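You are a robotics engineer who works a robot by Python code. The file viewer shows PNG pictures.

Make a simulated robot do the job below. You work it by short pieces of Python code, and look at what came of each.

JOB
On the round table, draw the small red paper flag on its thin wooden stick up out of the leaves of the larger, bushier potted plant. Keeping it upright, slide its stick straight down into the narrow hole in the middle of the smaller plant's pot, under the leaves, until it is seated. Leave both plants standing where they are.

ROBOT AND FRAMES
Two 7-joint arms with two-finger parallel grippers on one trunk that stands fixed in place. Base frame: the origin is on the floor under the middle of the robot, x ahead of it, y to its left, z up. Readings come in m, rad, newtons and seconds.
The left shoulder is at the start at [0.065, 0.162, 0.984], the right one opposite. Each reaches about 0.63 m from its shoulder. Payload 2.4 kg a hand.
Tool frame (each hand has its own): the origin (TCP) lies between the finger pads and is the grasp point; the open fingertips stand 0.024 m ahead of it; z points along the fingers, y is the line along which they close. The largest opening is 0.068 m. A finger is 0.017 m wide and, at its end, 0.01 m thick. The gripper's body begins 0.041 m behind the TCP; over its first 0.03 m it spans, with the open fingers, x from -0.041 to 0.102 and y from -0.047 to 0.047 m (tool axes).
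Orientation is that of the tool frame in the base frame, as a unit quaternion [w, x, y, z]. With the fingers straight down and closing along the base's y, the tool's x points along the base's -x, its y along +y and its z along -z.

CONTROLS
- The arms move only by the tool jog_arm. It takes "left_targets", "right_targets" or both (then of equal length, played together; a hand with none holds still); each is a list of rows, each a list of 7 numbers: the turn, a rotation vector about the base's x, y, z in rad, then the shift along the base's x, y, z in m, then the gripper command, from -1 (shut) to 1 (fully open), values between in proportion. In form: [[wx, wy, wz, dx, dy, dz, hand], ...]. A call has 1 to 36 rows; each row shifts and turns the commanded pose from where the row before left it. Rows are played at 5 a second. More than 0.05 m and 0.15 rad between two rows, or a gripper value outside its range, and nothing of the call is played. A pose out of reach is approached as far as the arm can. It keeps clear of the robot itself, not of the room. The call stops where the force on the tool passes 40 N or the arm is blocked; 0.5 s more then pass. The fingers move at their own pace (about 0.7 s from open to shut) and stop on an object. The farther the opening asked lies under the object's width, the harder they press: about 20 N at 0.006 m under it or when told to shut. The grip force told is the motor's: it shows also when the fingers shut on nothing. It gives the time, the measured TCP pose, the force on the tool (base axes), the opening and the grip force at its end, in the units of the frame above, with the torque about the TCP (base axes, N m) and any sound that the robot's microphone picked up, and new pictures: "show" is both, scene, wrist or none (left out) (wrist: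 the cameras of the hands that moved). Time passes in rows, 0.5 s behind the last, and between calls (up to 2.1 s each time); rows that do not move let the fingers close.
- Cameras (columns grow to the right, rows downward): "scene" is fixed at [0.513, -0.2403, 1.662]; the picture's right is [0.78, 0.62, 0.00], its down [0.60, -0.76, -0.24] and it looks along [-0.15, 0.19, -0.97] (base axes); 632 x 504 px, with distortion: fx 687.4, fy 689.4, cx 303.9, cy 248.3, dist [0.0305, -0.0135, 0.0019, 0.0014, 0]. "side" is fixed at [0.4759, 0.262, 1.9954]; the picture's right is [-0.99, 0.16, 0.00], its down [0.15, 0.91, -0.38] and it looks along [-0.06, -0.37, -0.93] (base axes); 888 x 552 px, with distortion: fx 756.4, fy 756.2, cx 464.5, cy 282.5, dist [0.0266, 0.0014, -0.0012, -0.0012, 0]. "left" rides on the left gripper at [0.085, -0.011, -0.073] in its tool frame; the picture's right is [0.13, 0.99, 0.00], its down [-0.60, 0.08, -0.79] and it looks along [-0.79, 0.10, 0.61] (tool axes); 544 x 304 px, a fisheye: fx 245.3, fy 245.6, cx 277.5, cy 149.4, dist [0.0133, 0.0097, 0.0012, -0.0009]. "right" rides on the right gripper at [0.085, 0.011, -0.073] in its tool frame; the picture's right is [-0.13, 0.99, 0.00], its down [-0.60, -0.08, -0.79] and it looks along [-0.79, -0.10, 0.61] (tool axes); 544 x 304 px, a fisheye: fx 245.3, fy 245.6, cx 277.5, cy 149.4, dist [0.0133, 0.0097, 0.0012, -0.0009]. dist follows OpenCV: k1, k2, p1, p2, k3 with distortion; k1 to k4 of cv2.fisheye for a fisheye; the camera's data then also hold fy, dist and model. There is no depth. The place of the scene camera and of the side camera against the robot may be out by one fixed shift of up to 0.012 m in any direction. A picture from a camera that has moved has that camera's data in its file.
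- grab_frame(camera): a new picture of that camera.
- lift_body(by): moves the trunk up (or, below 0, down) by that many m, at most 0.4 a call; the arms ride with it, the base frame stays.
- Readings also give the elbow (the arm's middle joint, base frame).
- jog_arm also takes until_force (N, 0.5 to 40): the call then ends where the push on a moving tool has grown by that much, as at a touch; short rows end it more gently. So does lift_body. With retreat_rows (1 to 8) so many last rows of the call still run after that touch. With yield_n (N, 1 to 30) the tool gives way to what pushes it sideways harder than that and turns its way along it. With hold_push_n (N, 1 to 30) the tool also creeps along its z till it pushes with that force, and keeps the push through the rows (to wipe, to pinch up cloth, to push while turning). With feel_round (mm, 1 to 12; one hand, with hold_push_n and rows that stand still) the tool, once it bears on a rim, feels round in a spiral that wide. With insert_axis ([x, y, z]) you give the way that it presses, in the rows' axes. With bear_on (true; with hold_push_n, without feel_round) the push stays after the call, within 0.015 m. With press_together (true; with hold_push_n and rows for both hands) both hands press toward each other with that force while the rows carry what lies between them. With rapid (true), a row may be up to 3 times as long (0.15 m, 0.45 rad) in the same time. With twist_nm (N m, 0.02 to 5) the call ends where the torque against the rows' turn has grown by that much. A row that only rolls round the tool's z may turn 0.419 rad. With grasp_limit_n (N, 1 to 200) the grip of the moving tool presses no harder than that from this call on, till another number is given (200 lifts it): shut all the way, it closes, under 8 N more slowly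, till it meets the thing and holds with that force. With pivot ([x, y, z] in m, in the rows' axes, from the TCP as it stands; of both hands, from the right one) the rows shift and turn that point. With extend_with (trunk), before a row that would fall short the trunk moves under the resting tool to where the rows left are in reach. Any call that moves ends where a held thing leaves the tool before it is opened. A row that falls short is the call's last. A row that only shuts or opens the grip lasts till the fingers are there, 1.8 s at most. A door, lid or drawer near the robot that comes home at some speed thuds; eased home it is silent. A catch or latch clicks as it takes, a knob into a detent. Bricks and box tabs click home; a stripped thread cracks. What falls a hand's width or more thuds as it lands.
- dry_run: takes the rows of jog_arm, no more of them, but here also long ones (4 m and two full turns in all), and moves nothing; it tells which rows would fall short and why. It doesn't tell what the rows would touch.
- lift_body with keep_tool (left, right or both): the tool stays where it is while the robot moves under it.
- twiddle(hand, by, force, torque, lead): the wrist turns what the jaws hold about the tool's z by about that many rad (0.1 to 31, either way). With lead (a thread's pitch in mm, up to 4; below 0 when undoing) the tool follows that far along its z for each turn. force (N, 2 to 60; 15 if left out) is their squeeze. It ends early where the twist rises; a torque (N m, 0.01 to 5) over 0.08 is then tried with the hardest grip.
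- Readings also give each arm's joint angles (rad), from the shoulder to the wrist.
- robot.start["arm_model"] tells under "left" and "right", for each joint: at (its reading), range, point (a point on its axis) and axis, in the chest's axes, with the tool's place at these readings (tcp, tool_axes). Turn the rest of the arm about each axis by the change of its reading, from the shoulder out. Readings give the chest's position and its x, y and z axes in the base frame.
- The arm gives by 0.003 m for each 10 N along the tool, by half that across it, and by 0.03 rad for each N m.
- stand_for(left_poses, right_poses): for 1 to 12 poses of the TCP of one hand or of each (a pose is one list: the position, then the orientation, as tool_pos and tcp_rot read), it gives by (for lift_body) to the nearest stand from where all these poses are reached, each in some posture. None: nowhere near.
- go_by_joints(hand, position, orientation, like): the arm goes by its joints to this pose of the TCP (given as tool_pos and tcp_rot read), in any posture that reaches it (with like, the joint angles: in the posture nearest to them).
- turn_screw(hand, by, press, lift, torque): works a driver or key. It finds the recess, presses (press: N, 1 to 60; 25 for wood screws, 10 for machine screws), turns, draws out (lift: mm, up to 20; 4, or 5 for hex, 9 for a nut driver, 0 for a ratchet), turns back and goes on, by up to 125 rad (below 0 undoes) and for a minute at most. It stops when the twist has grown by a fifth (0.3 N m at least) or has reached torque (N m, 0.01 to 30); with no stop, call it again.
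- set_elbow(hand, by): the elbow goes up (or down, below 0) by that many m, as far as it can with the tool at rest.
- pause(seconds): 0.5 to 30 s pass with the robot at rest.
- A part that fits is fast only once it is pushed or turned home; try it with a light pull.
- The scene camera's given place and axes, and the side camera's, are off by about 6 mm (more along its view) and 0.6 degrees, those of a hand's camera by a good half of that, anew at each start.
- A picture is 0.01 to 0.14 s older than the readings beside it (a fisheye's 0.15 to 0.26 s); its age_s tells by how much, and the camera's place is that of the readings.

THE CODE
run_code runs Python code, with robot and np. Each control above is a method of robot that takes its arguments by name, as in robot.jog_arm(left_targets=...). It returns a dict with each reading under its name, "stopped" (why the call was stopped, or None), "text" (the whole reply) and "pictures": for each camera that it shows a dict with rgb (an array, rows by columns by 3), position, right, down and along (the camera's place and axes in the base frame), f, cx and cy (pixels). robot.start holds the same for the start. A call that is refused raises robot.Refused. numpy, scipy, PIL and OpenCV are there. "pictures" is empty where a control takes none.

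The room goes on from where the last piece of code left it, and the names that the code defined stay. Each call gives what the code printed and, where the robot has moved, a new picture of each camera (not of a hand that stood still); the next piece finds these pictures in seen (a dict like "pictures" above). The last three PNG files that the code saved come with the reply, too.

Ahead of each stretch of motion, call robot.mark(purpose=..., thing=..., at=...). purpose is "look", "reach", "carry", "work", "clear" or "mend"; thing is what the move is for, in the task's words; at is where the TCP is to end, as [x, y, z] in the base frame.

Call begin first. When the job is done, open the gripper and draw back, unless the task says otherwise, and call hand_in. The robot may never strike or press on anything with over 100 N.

Request:
begin()

```text
The code runs in /workdir/runs/start0.
time_s: 0.0
left_tool_pos: [0.3165, 0.2938, 0.9491]
left_tcp_rot: [-0.001, 0.0, 1.0, -0.001]
left_force: [-0.1, 0.5, 0.1]
left_moment: [0.02, -0.01, -0.05]
left_grip_width: 0.0679
left_grip_force: 0.0
left_joint angles: [0.086, 2.087, 0.295, 1.911, 2.11, -1.552, 0.44]
left_elbow: [0.103, 0.369, 1.1053]
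right_tool_pos: [0.2875, -0.2167, 1.0425]
right_tcp_rot: [-0.001, -0.001, 1.0, -0.001]
right_force: [-0.3, -0.1, 0.1]
right_moment: [-0.02, 0.0, 0.04]
right_grip_width: 0.0681
right_grip_force: 0.1
right_joint angles: [2.758, 1.044, -1.819, 1.859, 2.248, -2.014, 0.906]
right_elbow: [0.1483, -0.3554, 1.1016]
trunk travel left (down, up): [-0.2, 0.65]
chest position: [0.0523, -0.0, 0.9865]
chest axes: [[0.982, 0.0003, -0.1889], [-0.0004, 1.0, -0.0003], [0.1889, 0.0003, 0.982]]
at 0 s; pictures: scene, right, left, side
```

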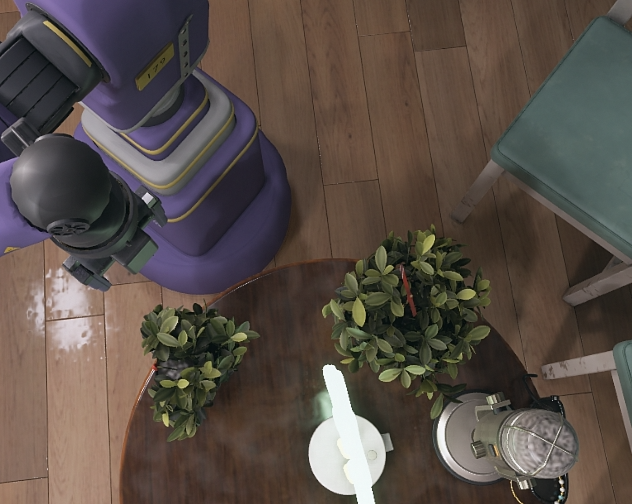

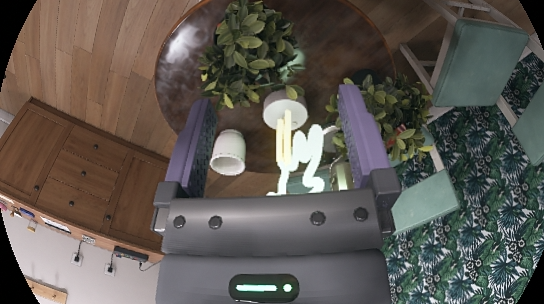

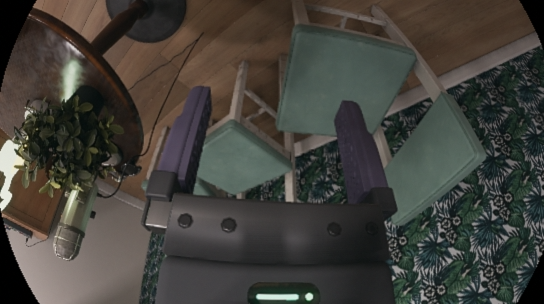

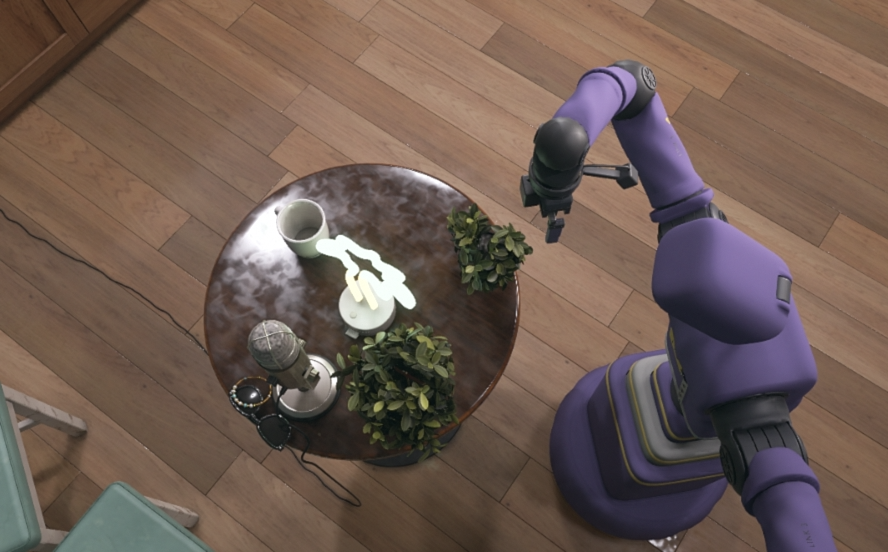

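```python
import numpy as np, cv2
from PIL import Image
print(robot.start.keys())
P=robot.start['pictures']
for k,v in P.items():
    print(k,{a:(b if a!='rgb' else b.shape) for a,b in v.items()})
print(robot.start['arm_model'])
def crop(pic,box,s,name):
    im=Image.fromarray(pic['rgb']).crop(box)
    im=im.resize((int(im.width*s),int(im.height*s)),Image.BICUBIC); im.save(name)
crop(P['scene'],(310,210,510,420),5,'a.png')
crop(P['scene'],(110,280,280,450),6,'b.png')
crop(P['side'],(310,180,560,480),4,'c.png')
```

```text
dict_keys(['stopped', 'text', 'time_s', 'left_tool_pos', 'left_tcp_rot', 'left_force', 'left_moment', 'left_grip_width', 'left_grip_force', 'left_joint angles', 'left_elbow', 'right_tool_pos', 'right_tcp_rot', 'right_force', 'right_moment', 'right_grip_width', 'right_grip_force', 'right_joint angles', 'right_elbow', 'trunk travel left (down, up)', 'chest position', 'chest axes', 'pictures', 'arm_model'])
scene {'position': array([ 0.513 , -0.2403,  1.662 ]), 'right': array([0.7827, 0.6225, 0.    ]), 'down': array([ 0.6043, -0.7598, -0.2397]), 'along': array([-0.1492,  0.1876, -0.9708]), 'f': 687.4, 'cx': 303.9, 'cy': 248.3, 'fy': 689.4, 'dist': array([ 0.0305, -0.0135,  0.0019,  0.0014,  0.    ]), 'model': 'radial', 'age_s': 0.099, 'rgb': (504, 632, 3)}
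right {'position': array([ 0.2022, -0.207 ,  1.1147]), 'right': array([ 1.274e-01,  9.918e-01, -1.000e-04]), 'down': array([ 0.6053, -0.0777,  0.7922]), 'along': array([ 0.7857, -0.101 , -0.6103]), 'f': 245.3, 'cx': 277.5, 'cy': 149.4, 'fy': 245.6, 'dist': array([ 0.0133,  0.0097,  0.0012, -0.0009]), 'model': 'fisheye', 'age_s': 0.226, 'rgb': (304, 544, 3)}
left {'position': array([0.2323, 0.2813, 1.0207]), 'right': array([-0.129 ,  0.9916, -0.0016]), 'down': array([0.6053, 0.08  , 0.792 ]), 'along': array([ 0.7855,  0.1011, -0.6105]), 'f': 245.3, 'cx': 277.5, 'cy': 149.4, 'fy': 245.6, 'dist': array([ 0.0133,  0.0097,  0.0012, -0.0009]), 'model': 'fisheye', 'age_s': 0.204, 'rgb': (304, 544, 3)}
side {'position': array([0.4759, 0.262 , 1.9954]), 'right': array([-0.9871,  0.1601,  0.    ]), 'down': array([ 0.1484,  0.9146, -0.3762]), 'along': array([-0.0602, -0.3713, -0.9265]), 'f': 756.4, 'cx': 464.5, 'cy': 282.5, 'fy': 756.2, 'dist': array([ 0.0266,  0.0014, -0.0012, -0.0012,  0.    ]), 'model': 'radial', 'age_s': 0.113, 'rgb': (552, 888, 3)}
{'left': {'at': [0.08604, 2.08654, 0.29531, 1.91131, 2.11063, -1.55125, 0.44017], 'range': [[-1.15192, 2.96706], [-0.40143, 2.56563], [-2.56563, 2.56563], [0.03491, 2.51327], [-2.86234, 2.86234], [-2.00713, 2.00713], [-3.00197, 3.00197]], 'point': [[0.0157, 0.1008, -0.0002], [0.0157, 0.162, -0.0002], [0.0125, 0.2244, 0.0351], [0.0294, 0.3663, 0.1262], [0.0994, 0.3564, 0.1522], [0.2333, 0.2925, 0.1755], [0.2439, 0.2925, 0.1215]], 'axis': [[0.0001, -1.0, -0.0003], [0.9959, 0.0, 0.0903], [0.0446, -0.8698, -0.4914], [0.3649, 0.4721, -0.8025], [-0.8915, 0.4258, -0.1548], [-0.418, -0.9048, -0.0818], [-0.1922, 0.0001, 0.9813]], 'slides': [False, False, False, False, False, False, False], 'tcp': [0.2652, 0.2925, 0.0126], 'tool_axes': [[-0.9813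, -0.0003, -0.1922], [-0.0003, 1.0, -0.0001], [0.1922, -0.0001, -0.9813]]}, 'right': {'at': [2.7571, 1.04423, -1.81846, 1.85808, 2.24798, -2.01376, 0.90635], 'range': [[-1.15192, 2.96706], [-0.40143, 2.56563], [-2.56563, 2.56563], [0.03491, 2.51327], [-2.86234, 2.86234], [-2.00713, 2.00713], [-3.00197, 3.00197]], 'point': [[0.0157, -0.1014, -0.0003], [0.0157, -0.1625, -0.0003], [0.0291, -0.2246, 0.0332], [0.0744, -0.3566, 0.1293], [0.1159, -0.3244, 0.1834], [0.1855, -0.2174, 0.2625], [0.1961, -0.2175, 0.2085]], 'axis': [[0.0001, -1.0, -0.0003], [0.9286, 0.0001, -0.371], [0.1865, -0.8646, 0.4665], [-0.8216, 0.123, 0.5566], [0.4637, 0.7121, 0.5271], [0.7732, -0.6158, 0.1518], [0.1922, -0.0005, -0.9814]], 'slides': [False, False, False, False, False, False, False], 'tcp': [0.2174, -0.2175, 0.0996], 'tool_axes': [[-0.9814, -0.001, -0.1922], [-0.0009, 1.0, -0.0007], [0.1922, -0.0005, -0.9814]]}}
at 0 s; pictures: a.png, b.png, c.png
```

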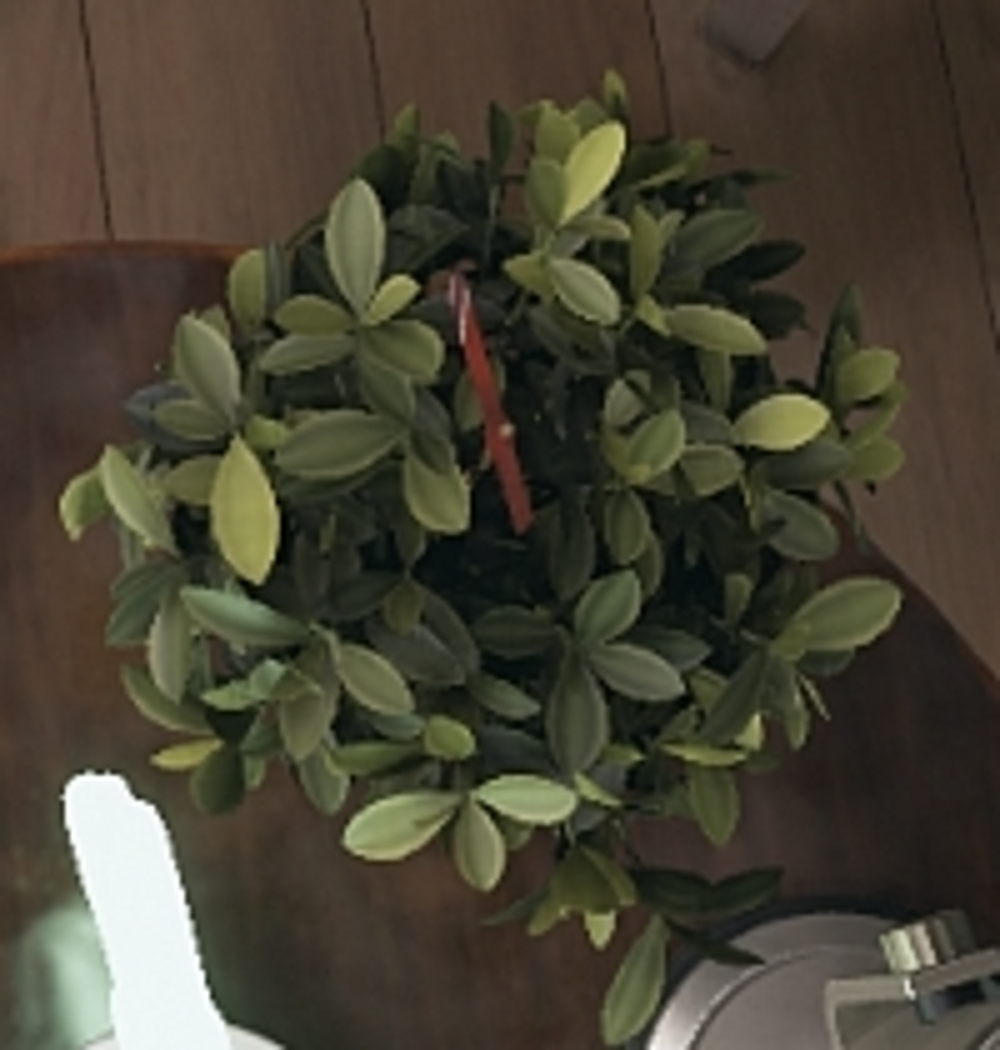

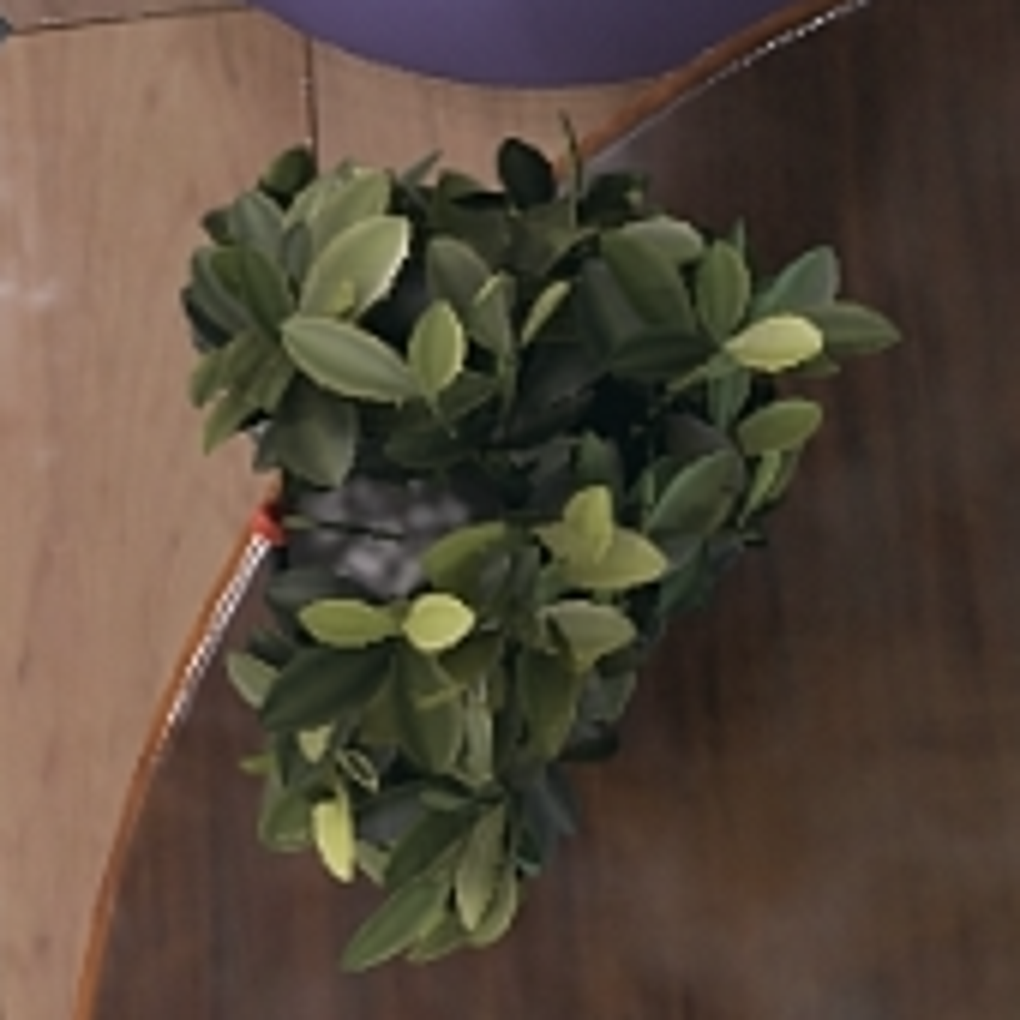

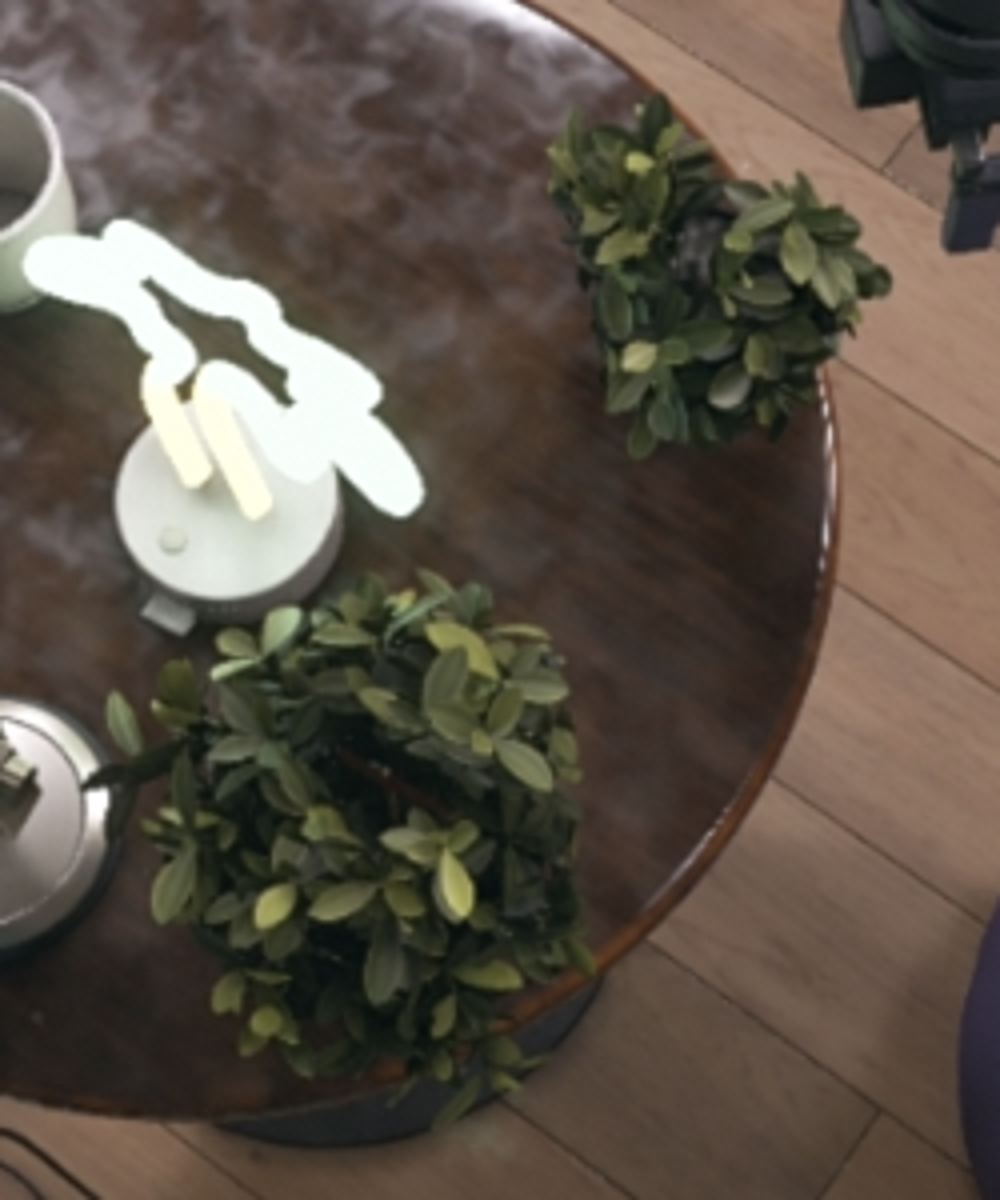

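```python
from scipy.spatial.transform import Rotation as Rot
def ray(pic,u,v):
    K=np.array([[pic['f'],0,pic['cx']],[0,pic['fy'],pic['cy']],[0,0,1.]])
    pt=np.array([[[u,v]]],float)
    if pic['model']=='fisheye':
        xd=(u-pic['cx'])/pic['f']; yd=(v-pic['cy'])/pic['fy']; td=np.hypot(xd,yd); k=pic['dist']; t=td
        for _ in range(30):
            t=td/(1+k[0]*t**2+k[1]*t**4+k[2]*t**6+k[3]*t**8)
        d=np.array([np.sin(t)*xd/max(td,1e-9),np.sin(t)*yd/max(td,1e-9),np.cos(t)])
    else:
        n=cv2.undistortPoints(pt,K,np.array(pic['dist'],float))[0,0]; d=np.array([n[0],n[1],1.])
    w=d[0]*pic['right']+d[1]*pic['down']+d[2]*pic['along']
    return np.array(pic['position'],float),w/np.linalg.norm(w)
def proj(pic,p):
    q=np.array(p,float)-pic['position']; c=np.array([q@pic['right'],q@pic['down'],q@pic['along']])
    k=pic['dist']
    if pic['model']=='fisheye':
        r=np.hypot(c[0],c[1]); t=np.arctan2(r,c[2]); td=t*(1+k[0]*t**2+k[1]*t**4+k[2]*t**6+k[3]*t**8)
        return np.array([pic['cx']+pic['f']*td*c[0]/max(r,1e-9),pic['cy']+pic['fy']*td*c[1]/max(r,1e-9)])
    x,y=c[0]/c[2],c[1]/c[2]; r2=x*x+y*y; f=1+k[0]*r2+k[1]*r2*r2+k[4]*r2**3
    xd=x*f+2*k[2]*x*y+k[3]*(r2+2*x*x); yd=y*f+k[2]*(r2+2*y*y)+2*k[3]*x*y
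    return np.array([pic['cx']+pic['f']*xd,pic['cy']+pic['fy']*yd])
def tri(*obs):
    A=np.zeros((3,3));b=np.zeros(3);rs=[]
    for pic,u,v in obs:
        o,d=ray(pic,u,v); M=np.eye(3)-np.outer(d,d); A+=M;b+=M@o; rs.append((o,M))
    p=np.linalg.solve(A,b)
    return p,[float(np.linalg.norm(M@(p-o))) for o,M in rs]
def atz(pic,u,v,z):
    o,d=ray(pic,u,v); return o+d*(z-o[2])/d[2]
from PIL import ImageDraw
def crop(pic,box,s,name,gamma=1.0,pts=None,grid=10):
    a=pic['rgb'] if isinstance(pic,dict) else pic
    a=(255*(a/255.)**gamma).astype(np.uint8)
    im=Image.fromarray(a).crop(box)
    im=im.resize((int(im.width*s),int(im.height*s)),Image.BICUBIC)
    d=ImageDraw.Draw(im)
    if grid:
        for x in range((box[0]//grid+1)*grid,box[2],grid):
            X=(x+0.5-box[0])*s; d.line([X,0,X,8],fill='cyan'); d.text((X+2,8),str(x),fill='cyan')
        for y in range((box[1]//grid+1)*grid,box[3],grid):
            Y=(y+0.5-box[1])*s; d.line([0,Y,8,Y],fill='cyan'); d.text((10,Y-4),str(y),fill='cyan')
    for p in (pts or []):
        X=(p[0]+0.5-box[0])*s;Y=(p[1]+0.5-box[1])*s
        d.ellipse([X-3,Y-3,X+3,Y+3],outline='magenta')
    im.save(name)
np.set_printoptions(precision=4,suppress=True)
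crop(P['side'],(375,345,445,405),14,'a.png',0.55)
crop(P['right'],(325,60,445,180),8,'b.png',0.7)
crop(P['left'],(0,70,140,220),7,'c.png',0.7)
```

```text
at 0 s; pictures: a.png, b.png, c.png
```

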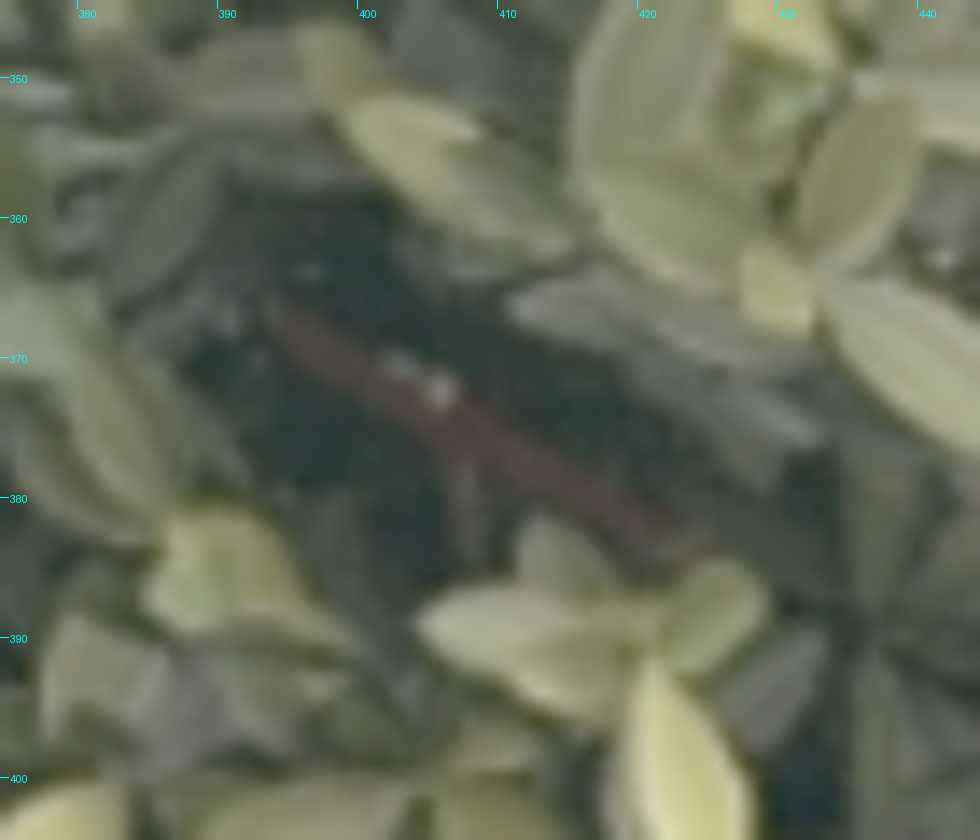

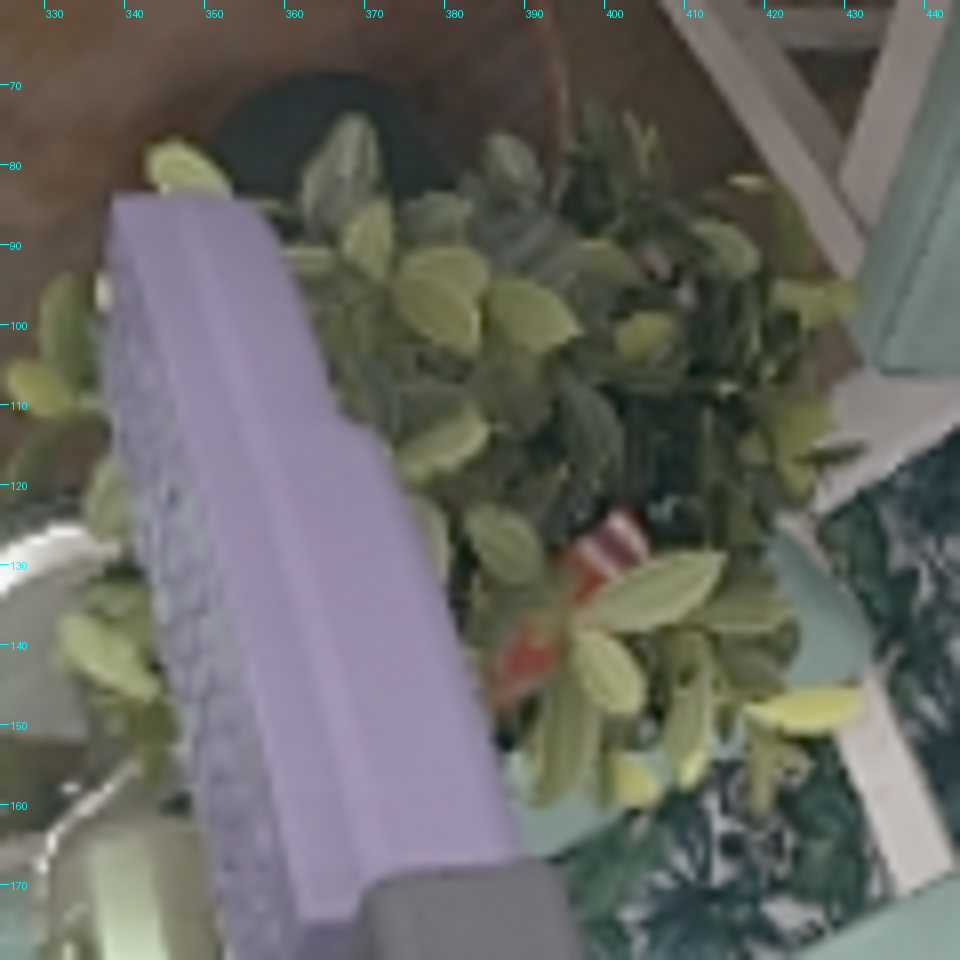

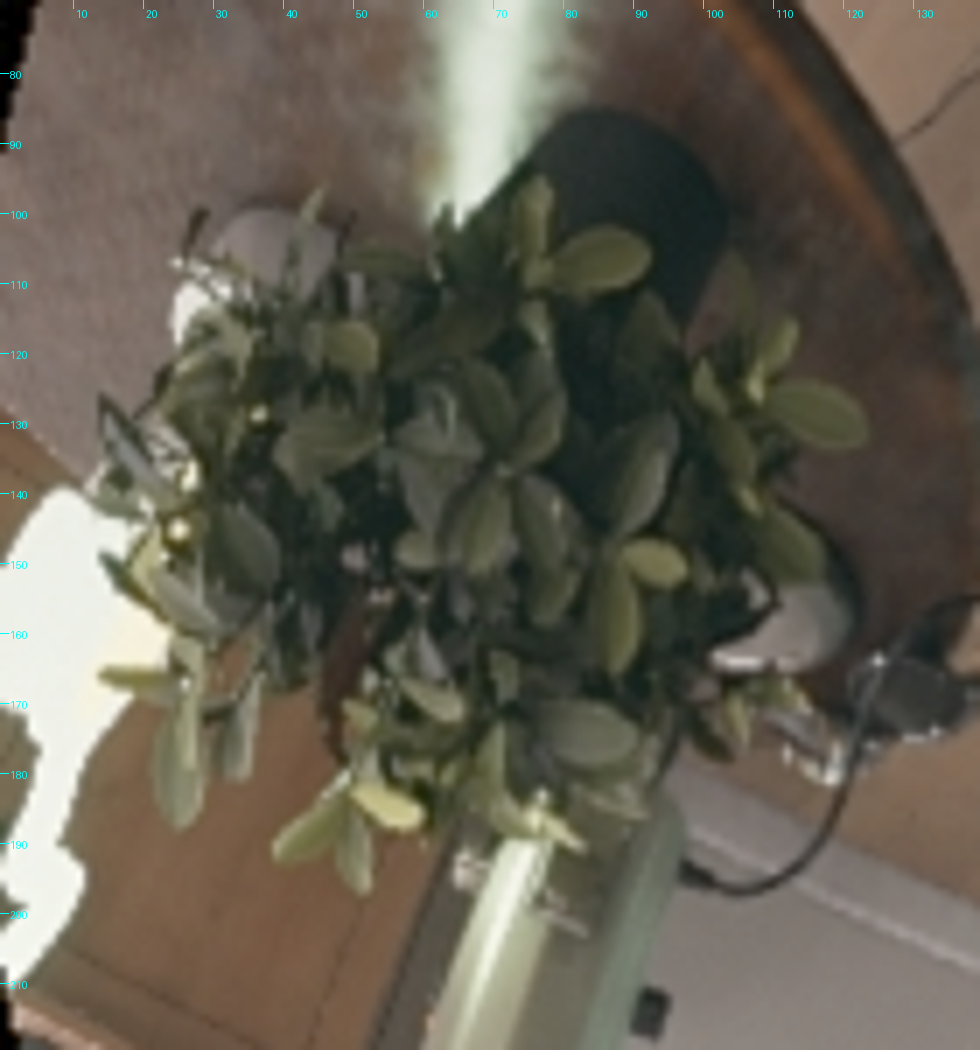

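```python
crop(P['scene'],(380,255,440,325),14,'a.png',0.7)
crop(P['right'],(170,0,330,135),6,'b.png',0.7)
crop(P['side'],(435,195,545,305),9,'c.png',0.6)
S,D=P['scene'],P['side']
print('stick top',tri((S,411,295.8),(D,406,372.3)))
print('far end top',tri((S,415.5,314.5),(D,394,366.3)))
print('near end top',tri((S,402,265),(D,426,382),(P['right'],403,127)))
```

```text
stick top (array([ 0.5195, -0.0553,  0.8746]), [0.004711742244806546, 0.0047117422448065965])
far end top (array([ 0.5365, -0.0688,  0.871 ]), [0.004693408190210098, 0.0046934081902102655])
near end top (array([ 0.4908, -0.0358,  0.8663]), [0.006454234686602794, 0.004345156763140532, 0.0038731640342596877])
at 0 s; pictures: a.png, b.png, c.png
```

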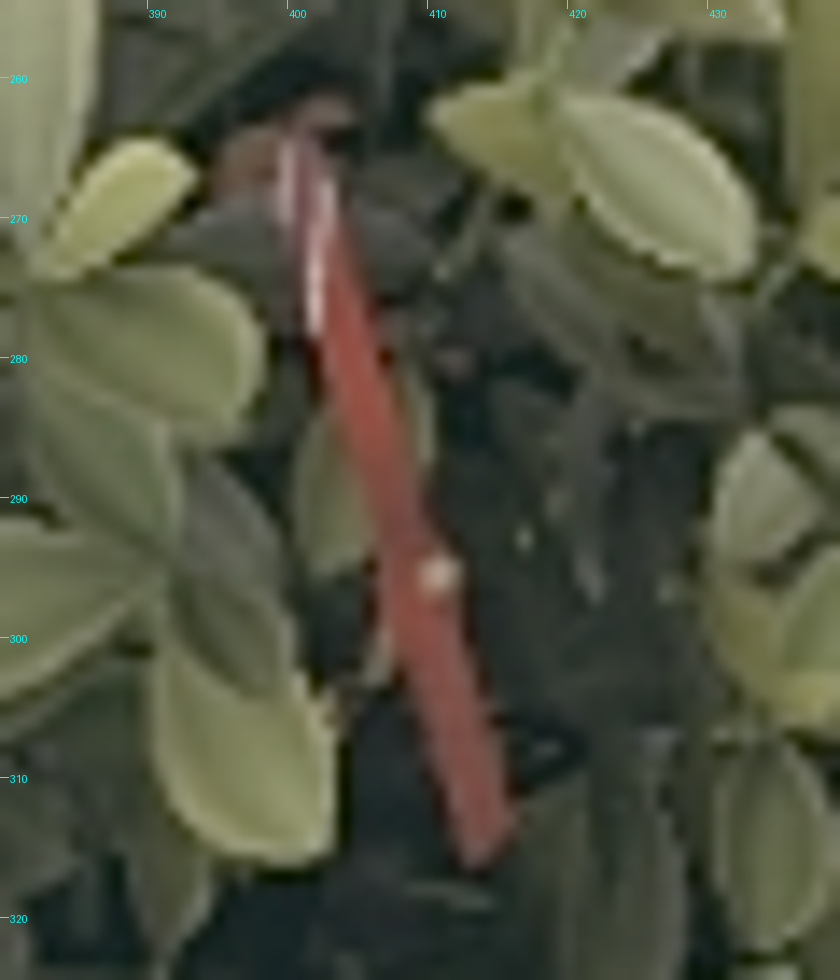

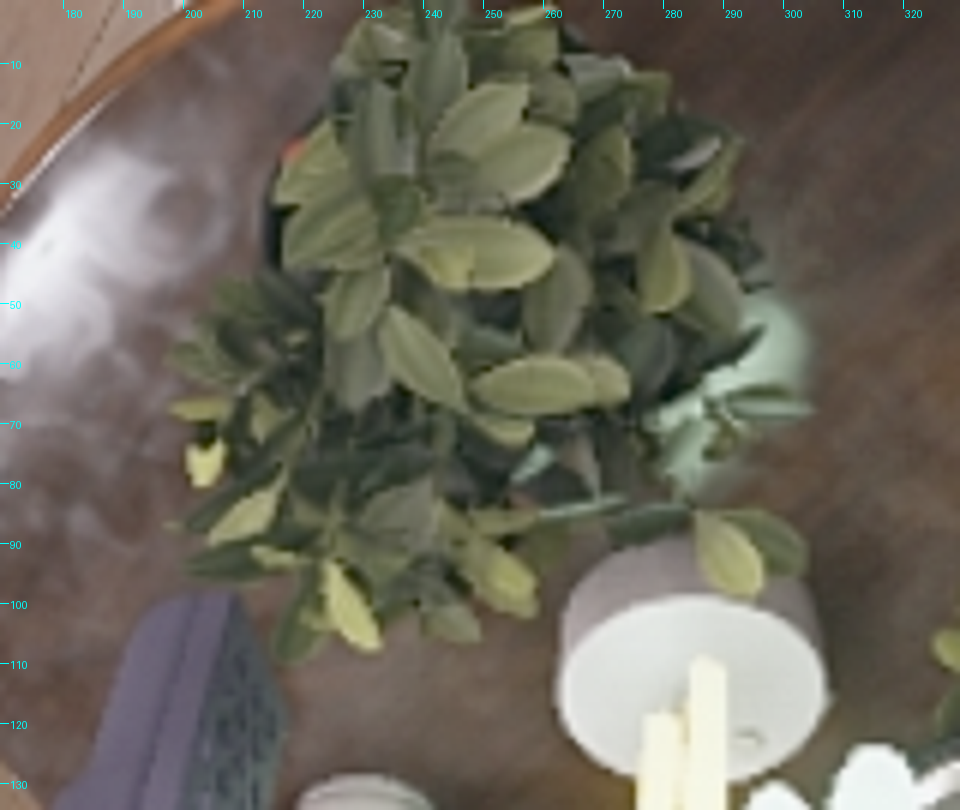

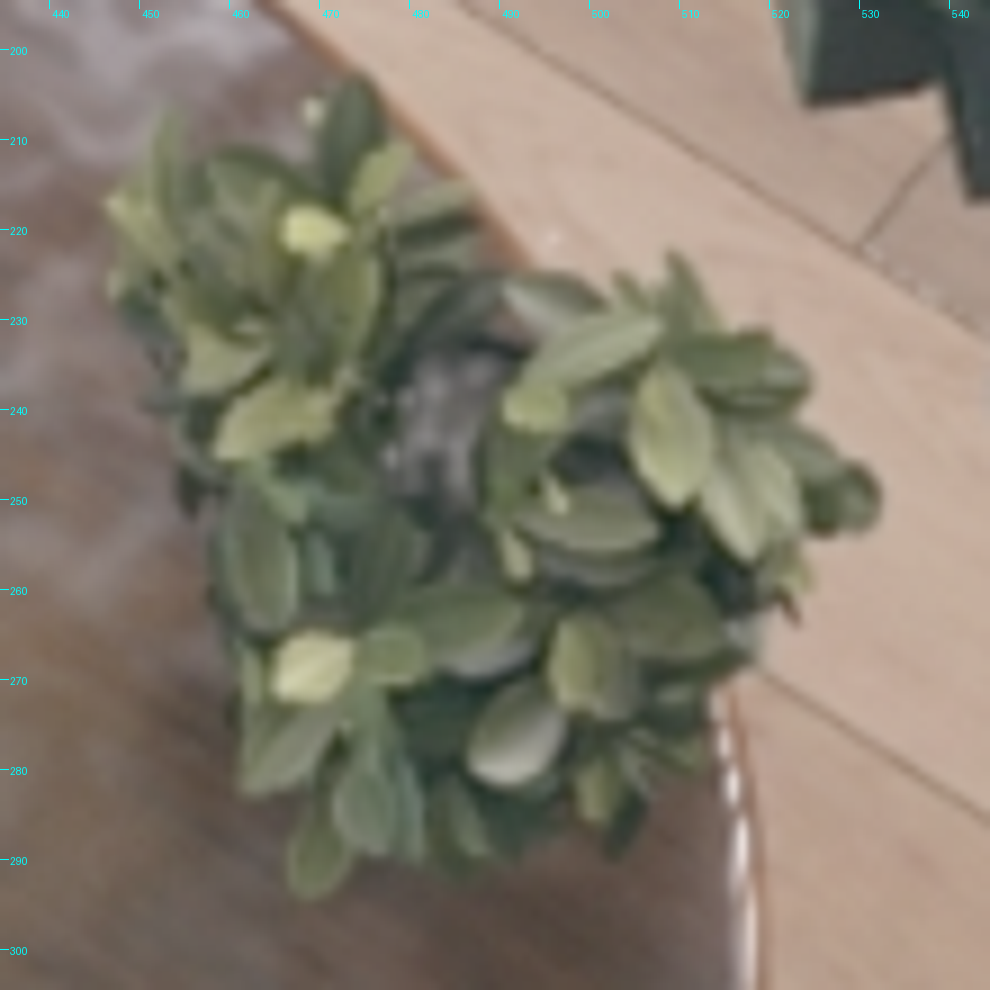

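```python
Rr,Lf=P['right'],P['left']
print('red thing',tri((S,154.5,367),(Rr,218.5,24)))
print('yellow leaf small A',tri((S,239,337),(D,469.5,268.5)))
print('yellow leaf small B',tri((S,183,383.5),(D,469.5,220)), tri((S,165.5,419),(D,469.5,220)),tri((S,183,383.5),(D,494,240)))
print('big leaf',tri((S,359,312),(D,425,340)),tri((S,429,244),(D,424,401)),tri((S,467,294),(D,378,406)))
crop(S,(0,0,632,504),2,'a.png',0.8,grid=20)
crop(D,(180,100,660,520),2.5,'b.png',0.8,grid=20)
crop(Rr,(100,0,460,230),3.5,'c.png',0.8,grid=20)
```

```text
red thing (array([ 0.3273, -0.3069,  0.7881]), [0.0006425900415366343, 0.0006425900415366325])
yellow leaf small A (array([ 0.3932, -0.2157,  0.8592]), [0.003216042930463967, 0.0032160429304639616])
yellow leaf small B (array([ 0.3798, -0.2952,  0.8748]), [0.0028455325161162418, 0.002845532516116284]) (array([ 0.3715, -0.3499,  0.7643]), [0.0043056384061851, 0.004305638406185199]) (array([ 0.346 , -0.3051,  0.7554]), [0.01676989044271764, 0.01676989044271759])
big leaf (array([ 0.4836, -0.1057,  0.8618]), [0.004606644420967633, 0.004606644420967698]) (array([ 0.499 , -0.0006,  0.9005]), [0.005511201825052804, 0.005511201825052716]) (array([ 0.5686, -0.0119,  0.8699]), [0.005252979646328809, 0.005252979646328829])
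at 0 s; pictures: a.png, b.png, c.png
```

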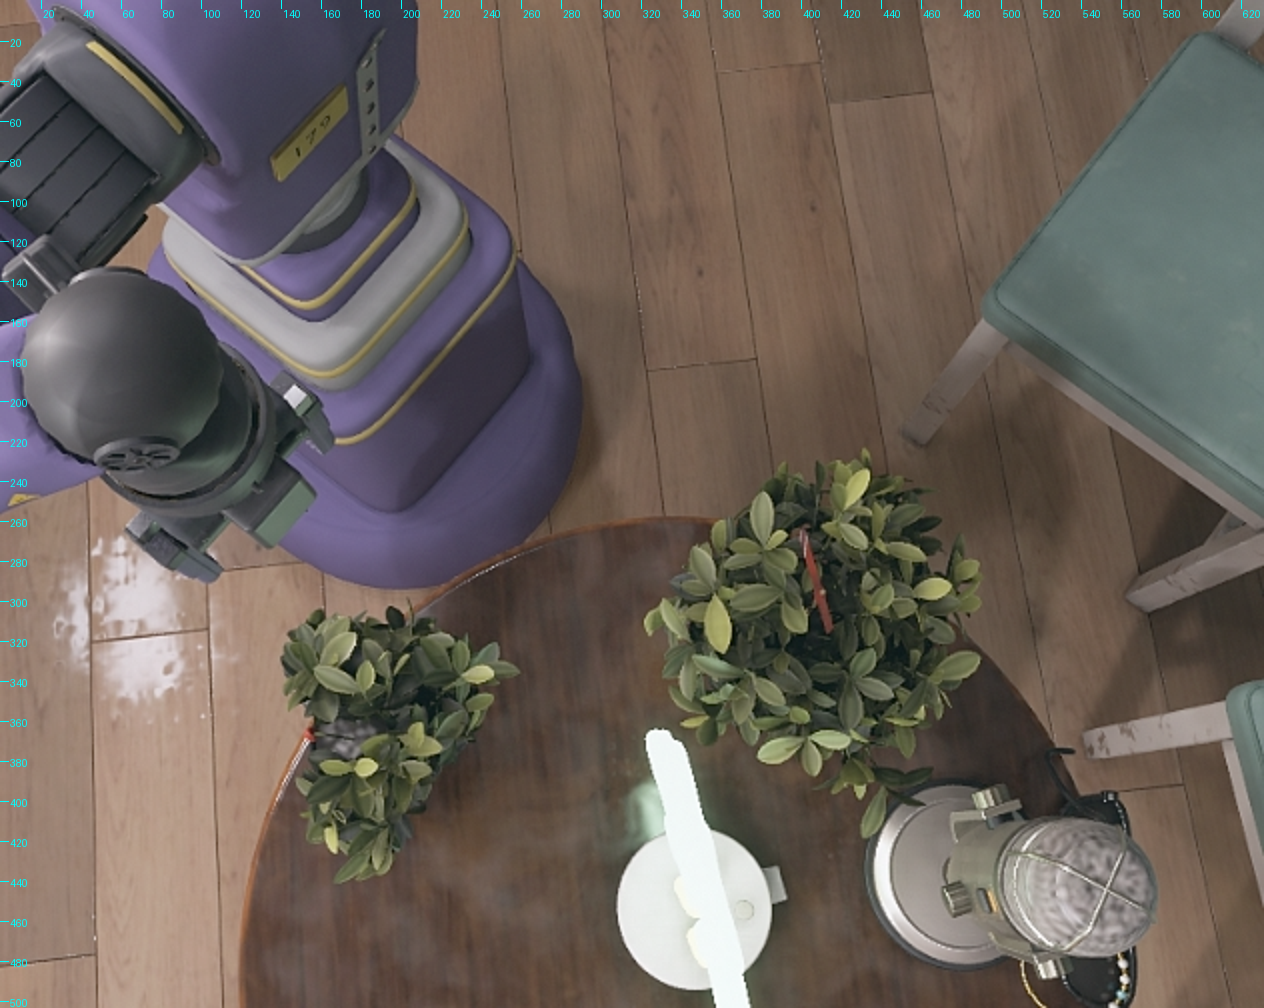

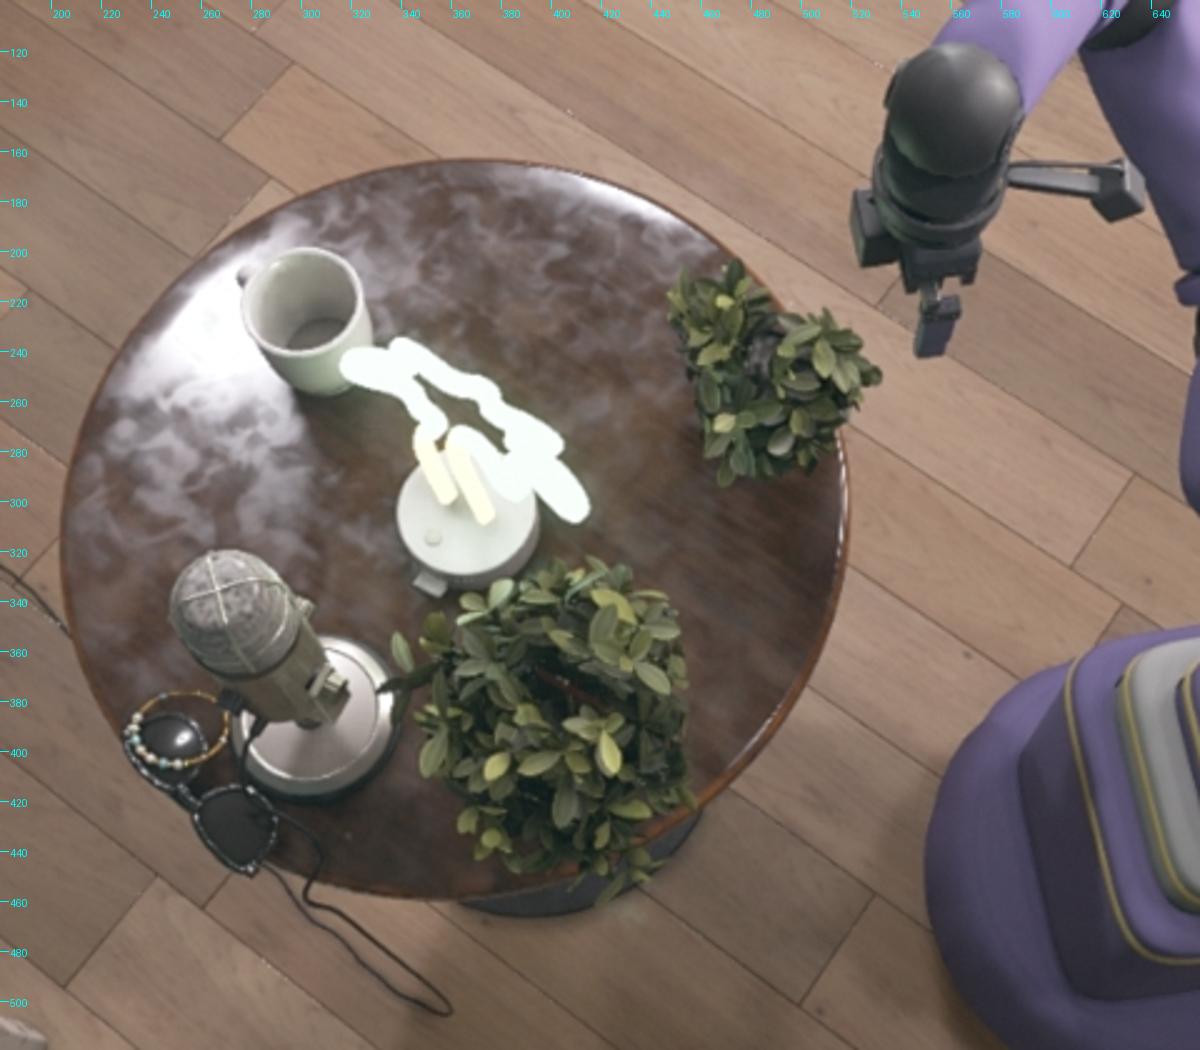

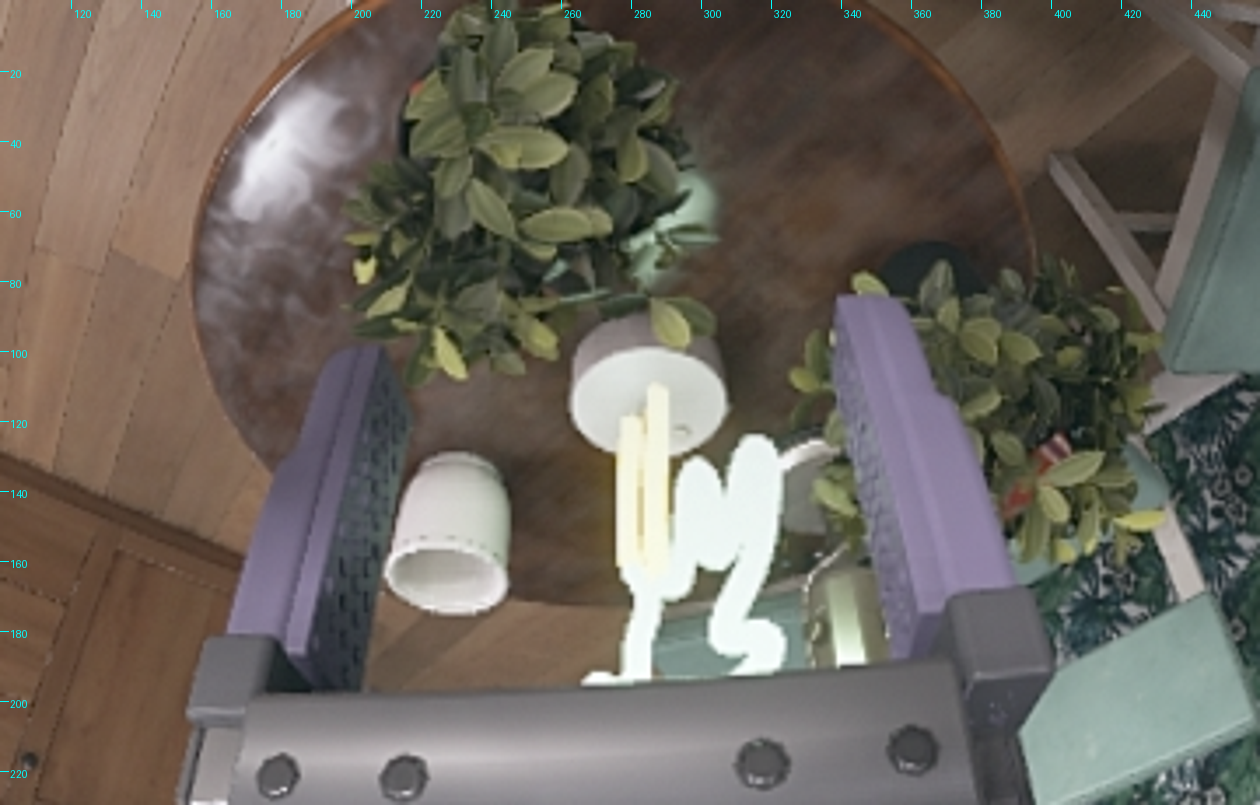

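```python
from scipy.optimize import least_squares
edge={'scene':[(120,480),(124,440),(136,402),(150,372),(230,290),(260,273),(290,263),(330,258),(352,259),(490,327),(515,353),(533,380)],
 'side':[(204,312),(210,272),(228,236),(260,200),(300,175),(340,164),(380,163),(420,171),(460,190),(519,290),(515,335),(500,378),(468,417),(380,456),(340,459),(300,453),(222,382),(208,350)],
 'right':[(155,72),(160,48),(172,27),(192,6),(345,4),(368,25),(385,50),(395,75),(160,105),(175,132),(270,172)]}
def res(x):
    r=[]
    for k,L in edge.items():
        for u,v in L:
            p=atz(P[k],u,v,x[2]); r.append(np.hypot(p[0]-x[0],p[1]-x[1])-x[3])
    return np.array(r)
s=least_squares(res,[0.6,-0.25,0.7,0.3]); print(s.x,res(s.x))
print('mic top',tri((S,547,441),(D,268,334)))
print('lamp button',tri((S,371.5,454),(D,352.5,314),(Rr,294,122.5)))
print('lamp base centre',tri((S,346.5,453.5),(D,366.5,306),(Rr,285,114)))
print('neon near end',tri((S,328,368),(D,411,304)),tri((S,328,368),(D,400,277)))
for z in (0.75,0.78,0.8,0.82): print(z,atz(S,185,365,z),atz(D,487,252,z))
```

```text
[ 0.5867 -0.2623  0.6865  0.2893] [ 0.0023  0.0022 -0.0002 -0.001  -0.0041 -0.0013 -0.0001  0.0002 -0.0002
  0.0008  0.0056  0.0083 -0.0044 -0.0017 -0.0017  0.0005  0.0029  0.0019
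  0.0003  0.0007  0.0037  0.0058  0.0045  0.0085  0.0085  0.0029  0.0043
  0.0066 -0.0059 -0.0043 -0.0021 -0.0008 -0.0011  0.0002 -0.0102 -0.0137
 -0.0128 -0.0038 -0.0026  0.0022 -0.0007]
mic top (array([ 0.6997, -0.1119,  0.9825]), [0.004929410309687402, 0.004929410309687624])
lamp button (array([ 0.6044, -0.2198,  0.7281]), [0.004252939728702744, 0.00498834598023062, 0.001476470257276724])
lamp base centre (array([ 0.5797, -0.2371,  0.721 ]), [0.004553676350863296, 0.007363421251429153, 0.0031481641657187228])
neon near end (array([ 0.496 , -0.1774,  0.84  ]), [0.0030897443696172285, 0.0030897443696173213]) (array([ 0.5014, -0.1849,  0.9412]), [0.0005886641936581475, 0.0005886641936582744])
0.75 [ 0.3485 -0.2838  0.75  ] [ 0.3453 -0.2893  0.75  ]
0.78 [ 0.354  -0.2823  0.78  ] [ 0.3485 -0.276   0.78  ]
0.8 [ 0.3576 -0.2814  0.8   ] [ 0.3506 -0.2672  0.8   ]
0.82 [ 0.3612 -0.2804  0.82  ] [ 0.3527 -0.2583  0.82  ]
at 0 s; pictures: none, as the robot has not moved
```

```python
def avg(cam,n=6):
    ps=[robot.grab_frame(camera=cam)['pictures'][cam] for _ in range(n)]
    p=dict(ps[-1]); p['rgb']=np.mean([q['rgb'].astype(float) for q in ps],0)
    return p
S2=avg('scene');D2=avg('side');R2=avg('right')
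crop(S2,(140,320,230,410),12,'a.png',0.5)
crop(D2,(455,215,525,285),14,'b.png',0.5)
crop(R2,(195,0,310,100),9,'c.png',0.5)
```

```text
at 0 s; pictures: a.png, b.png, c.png
```

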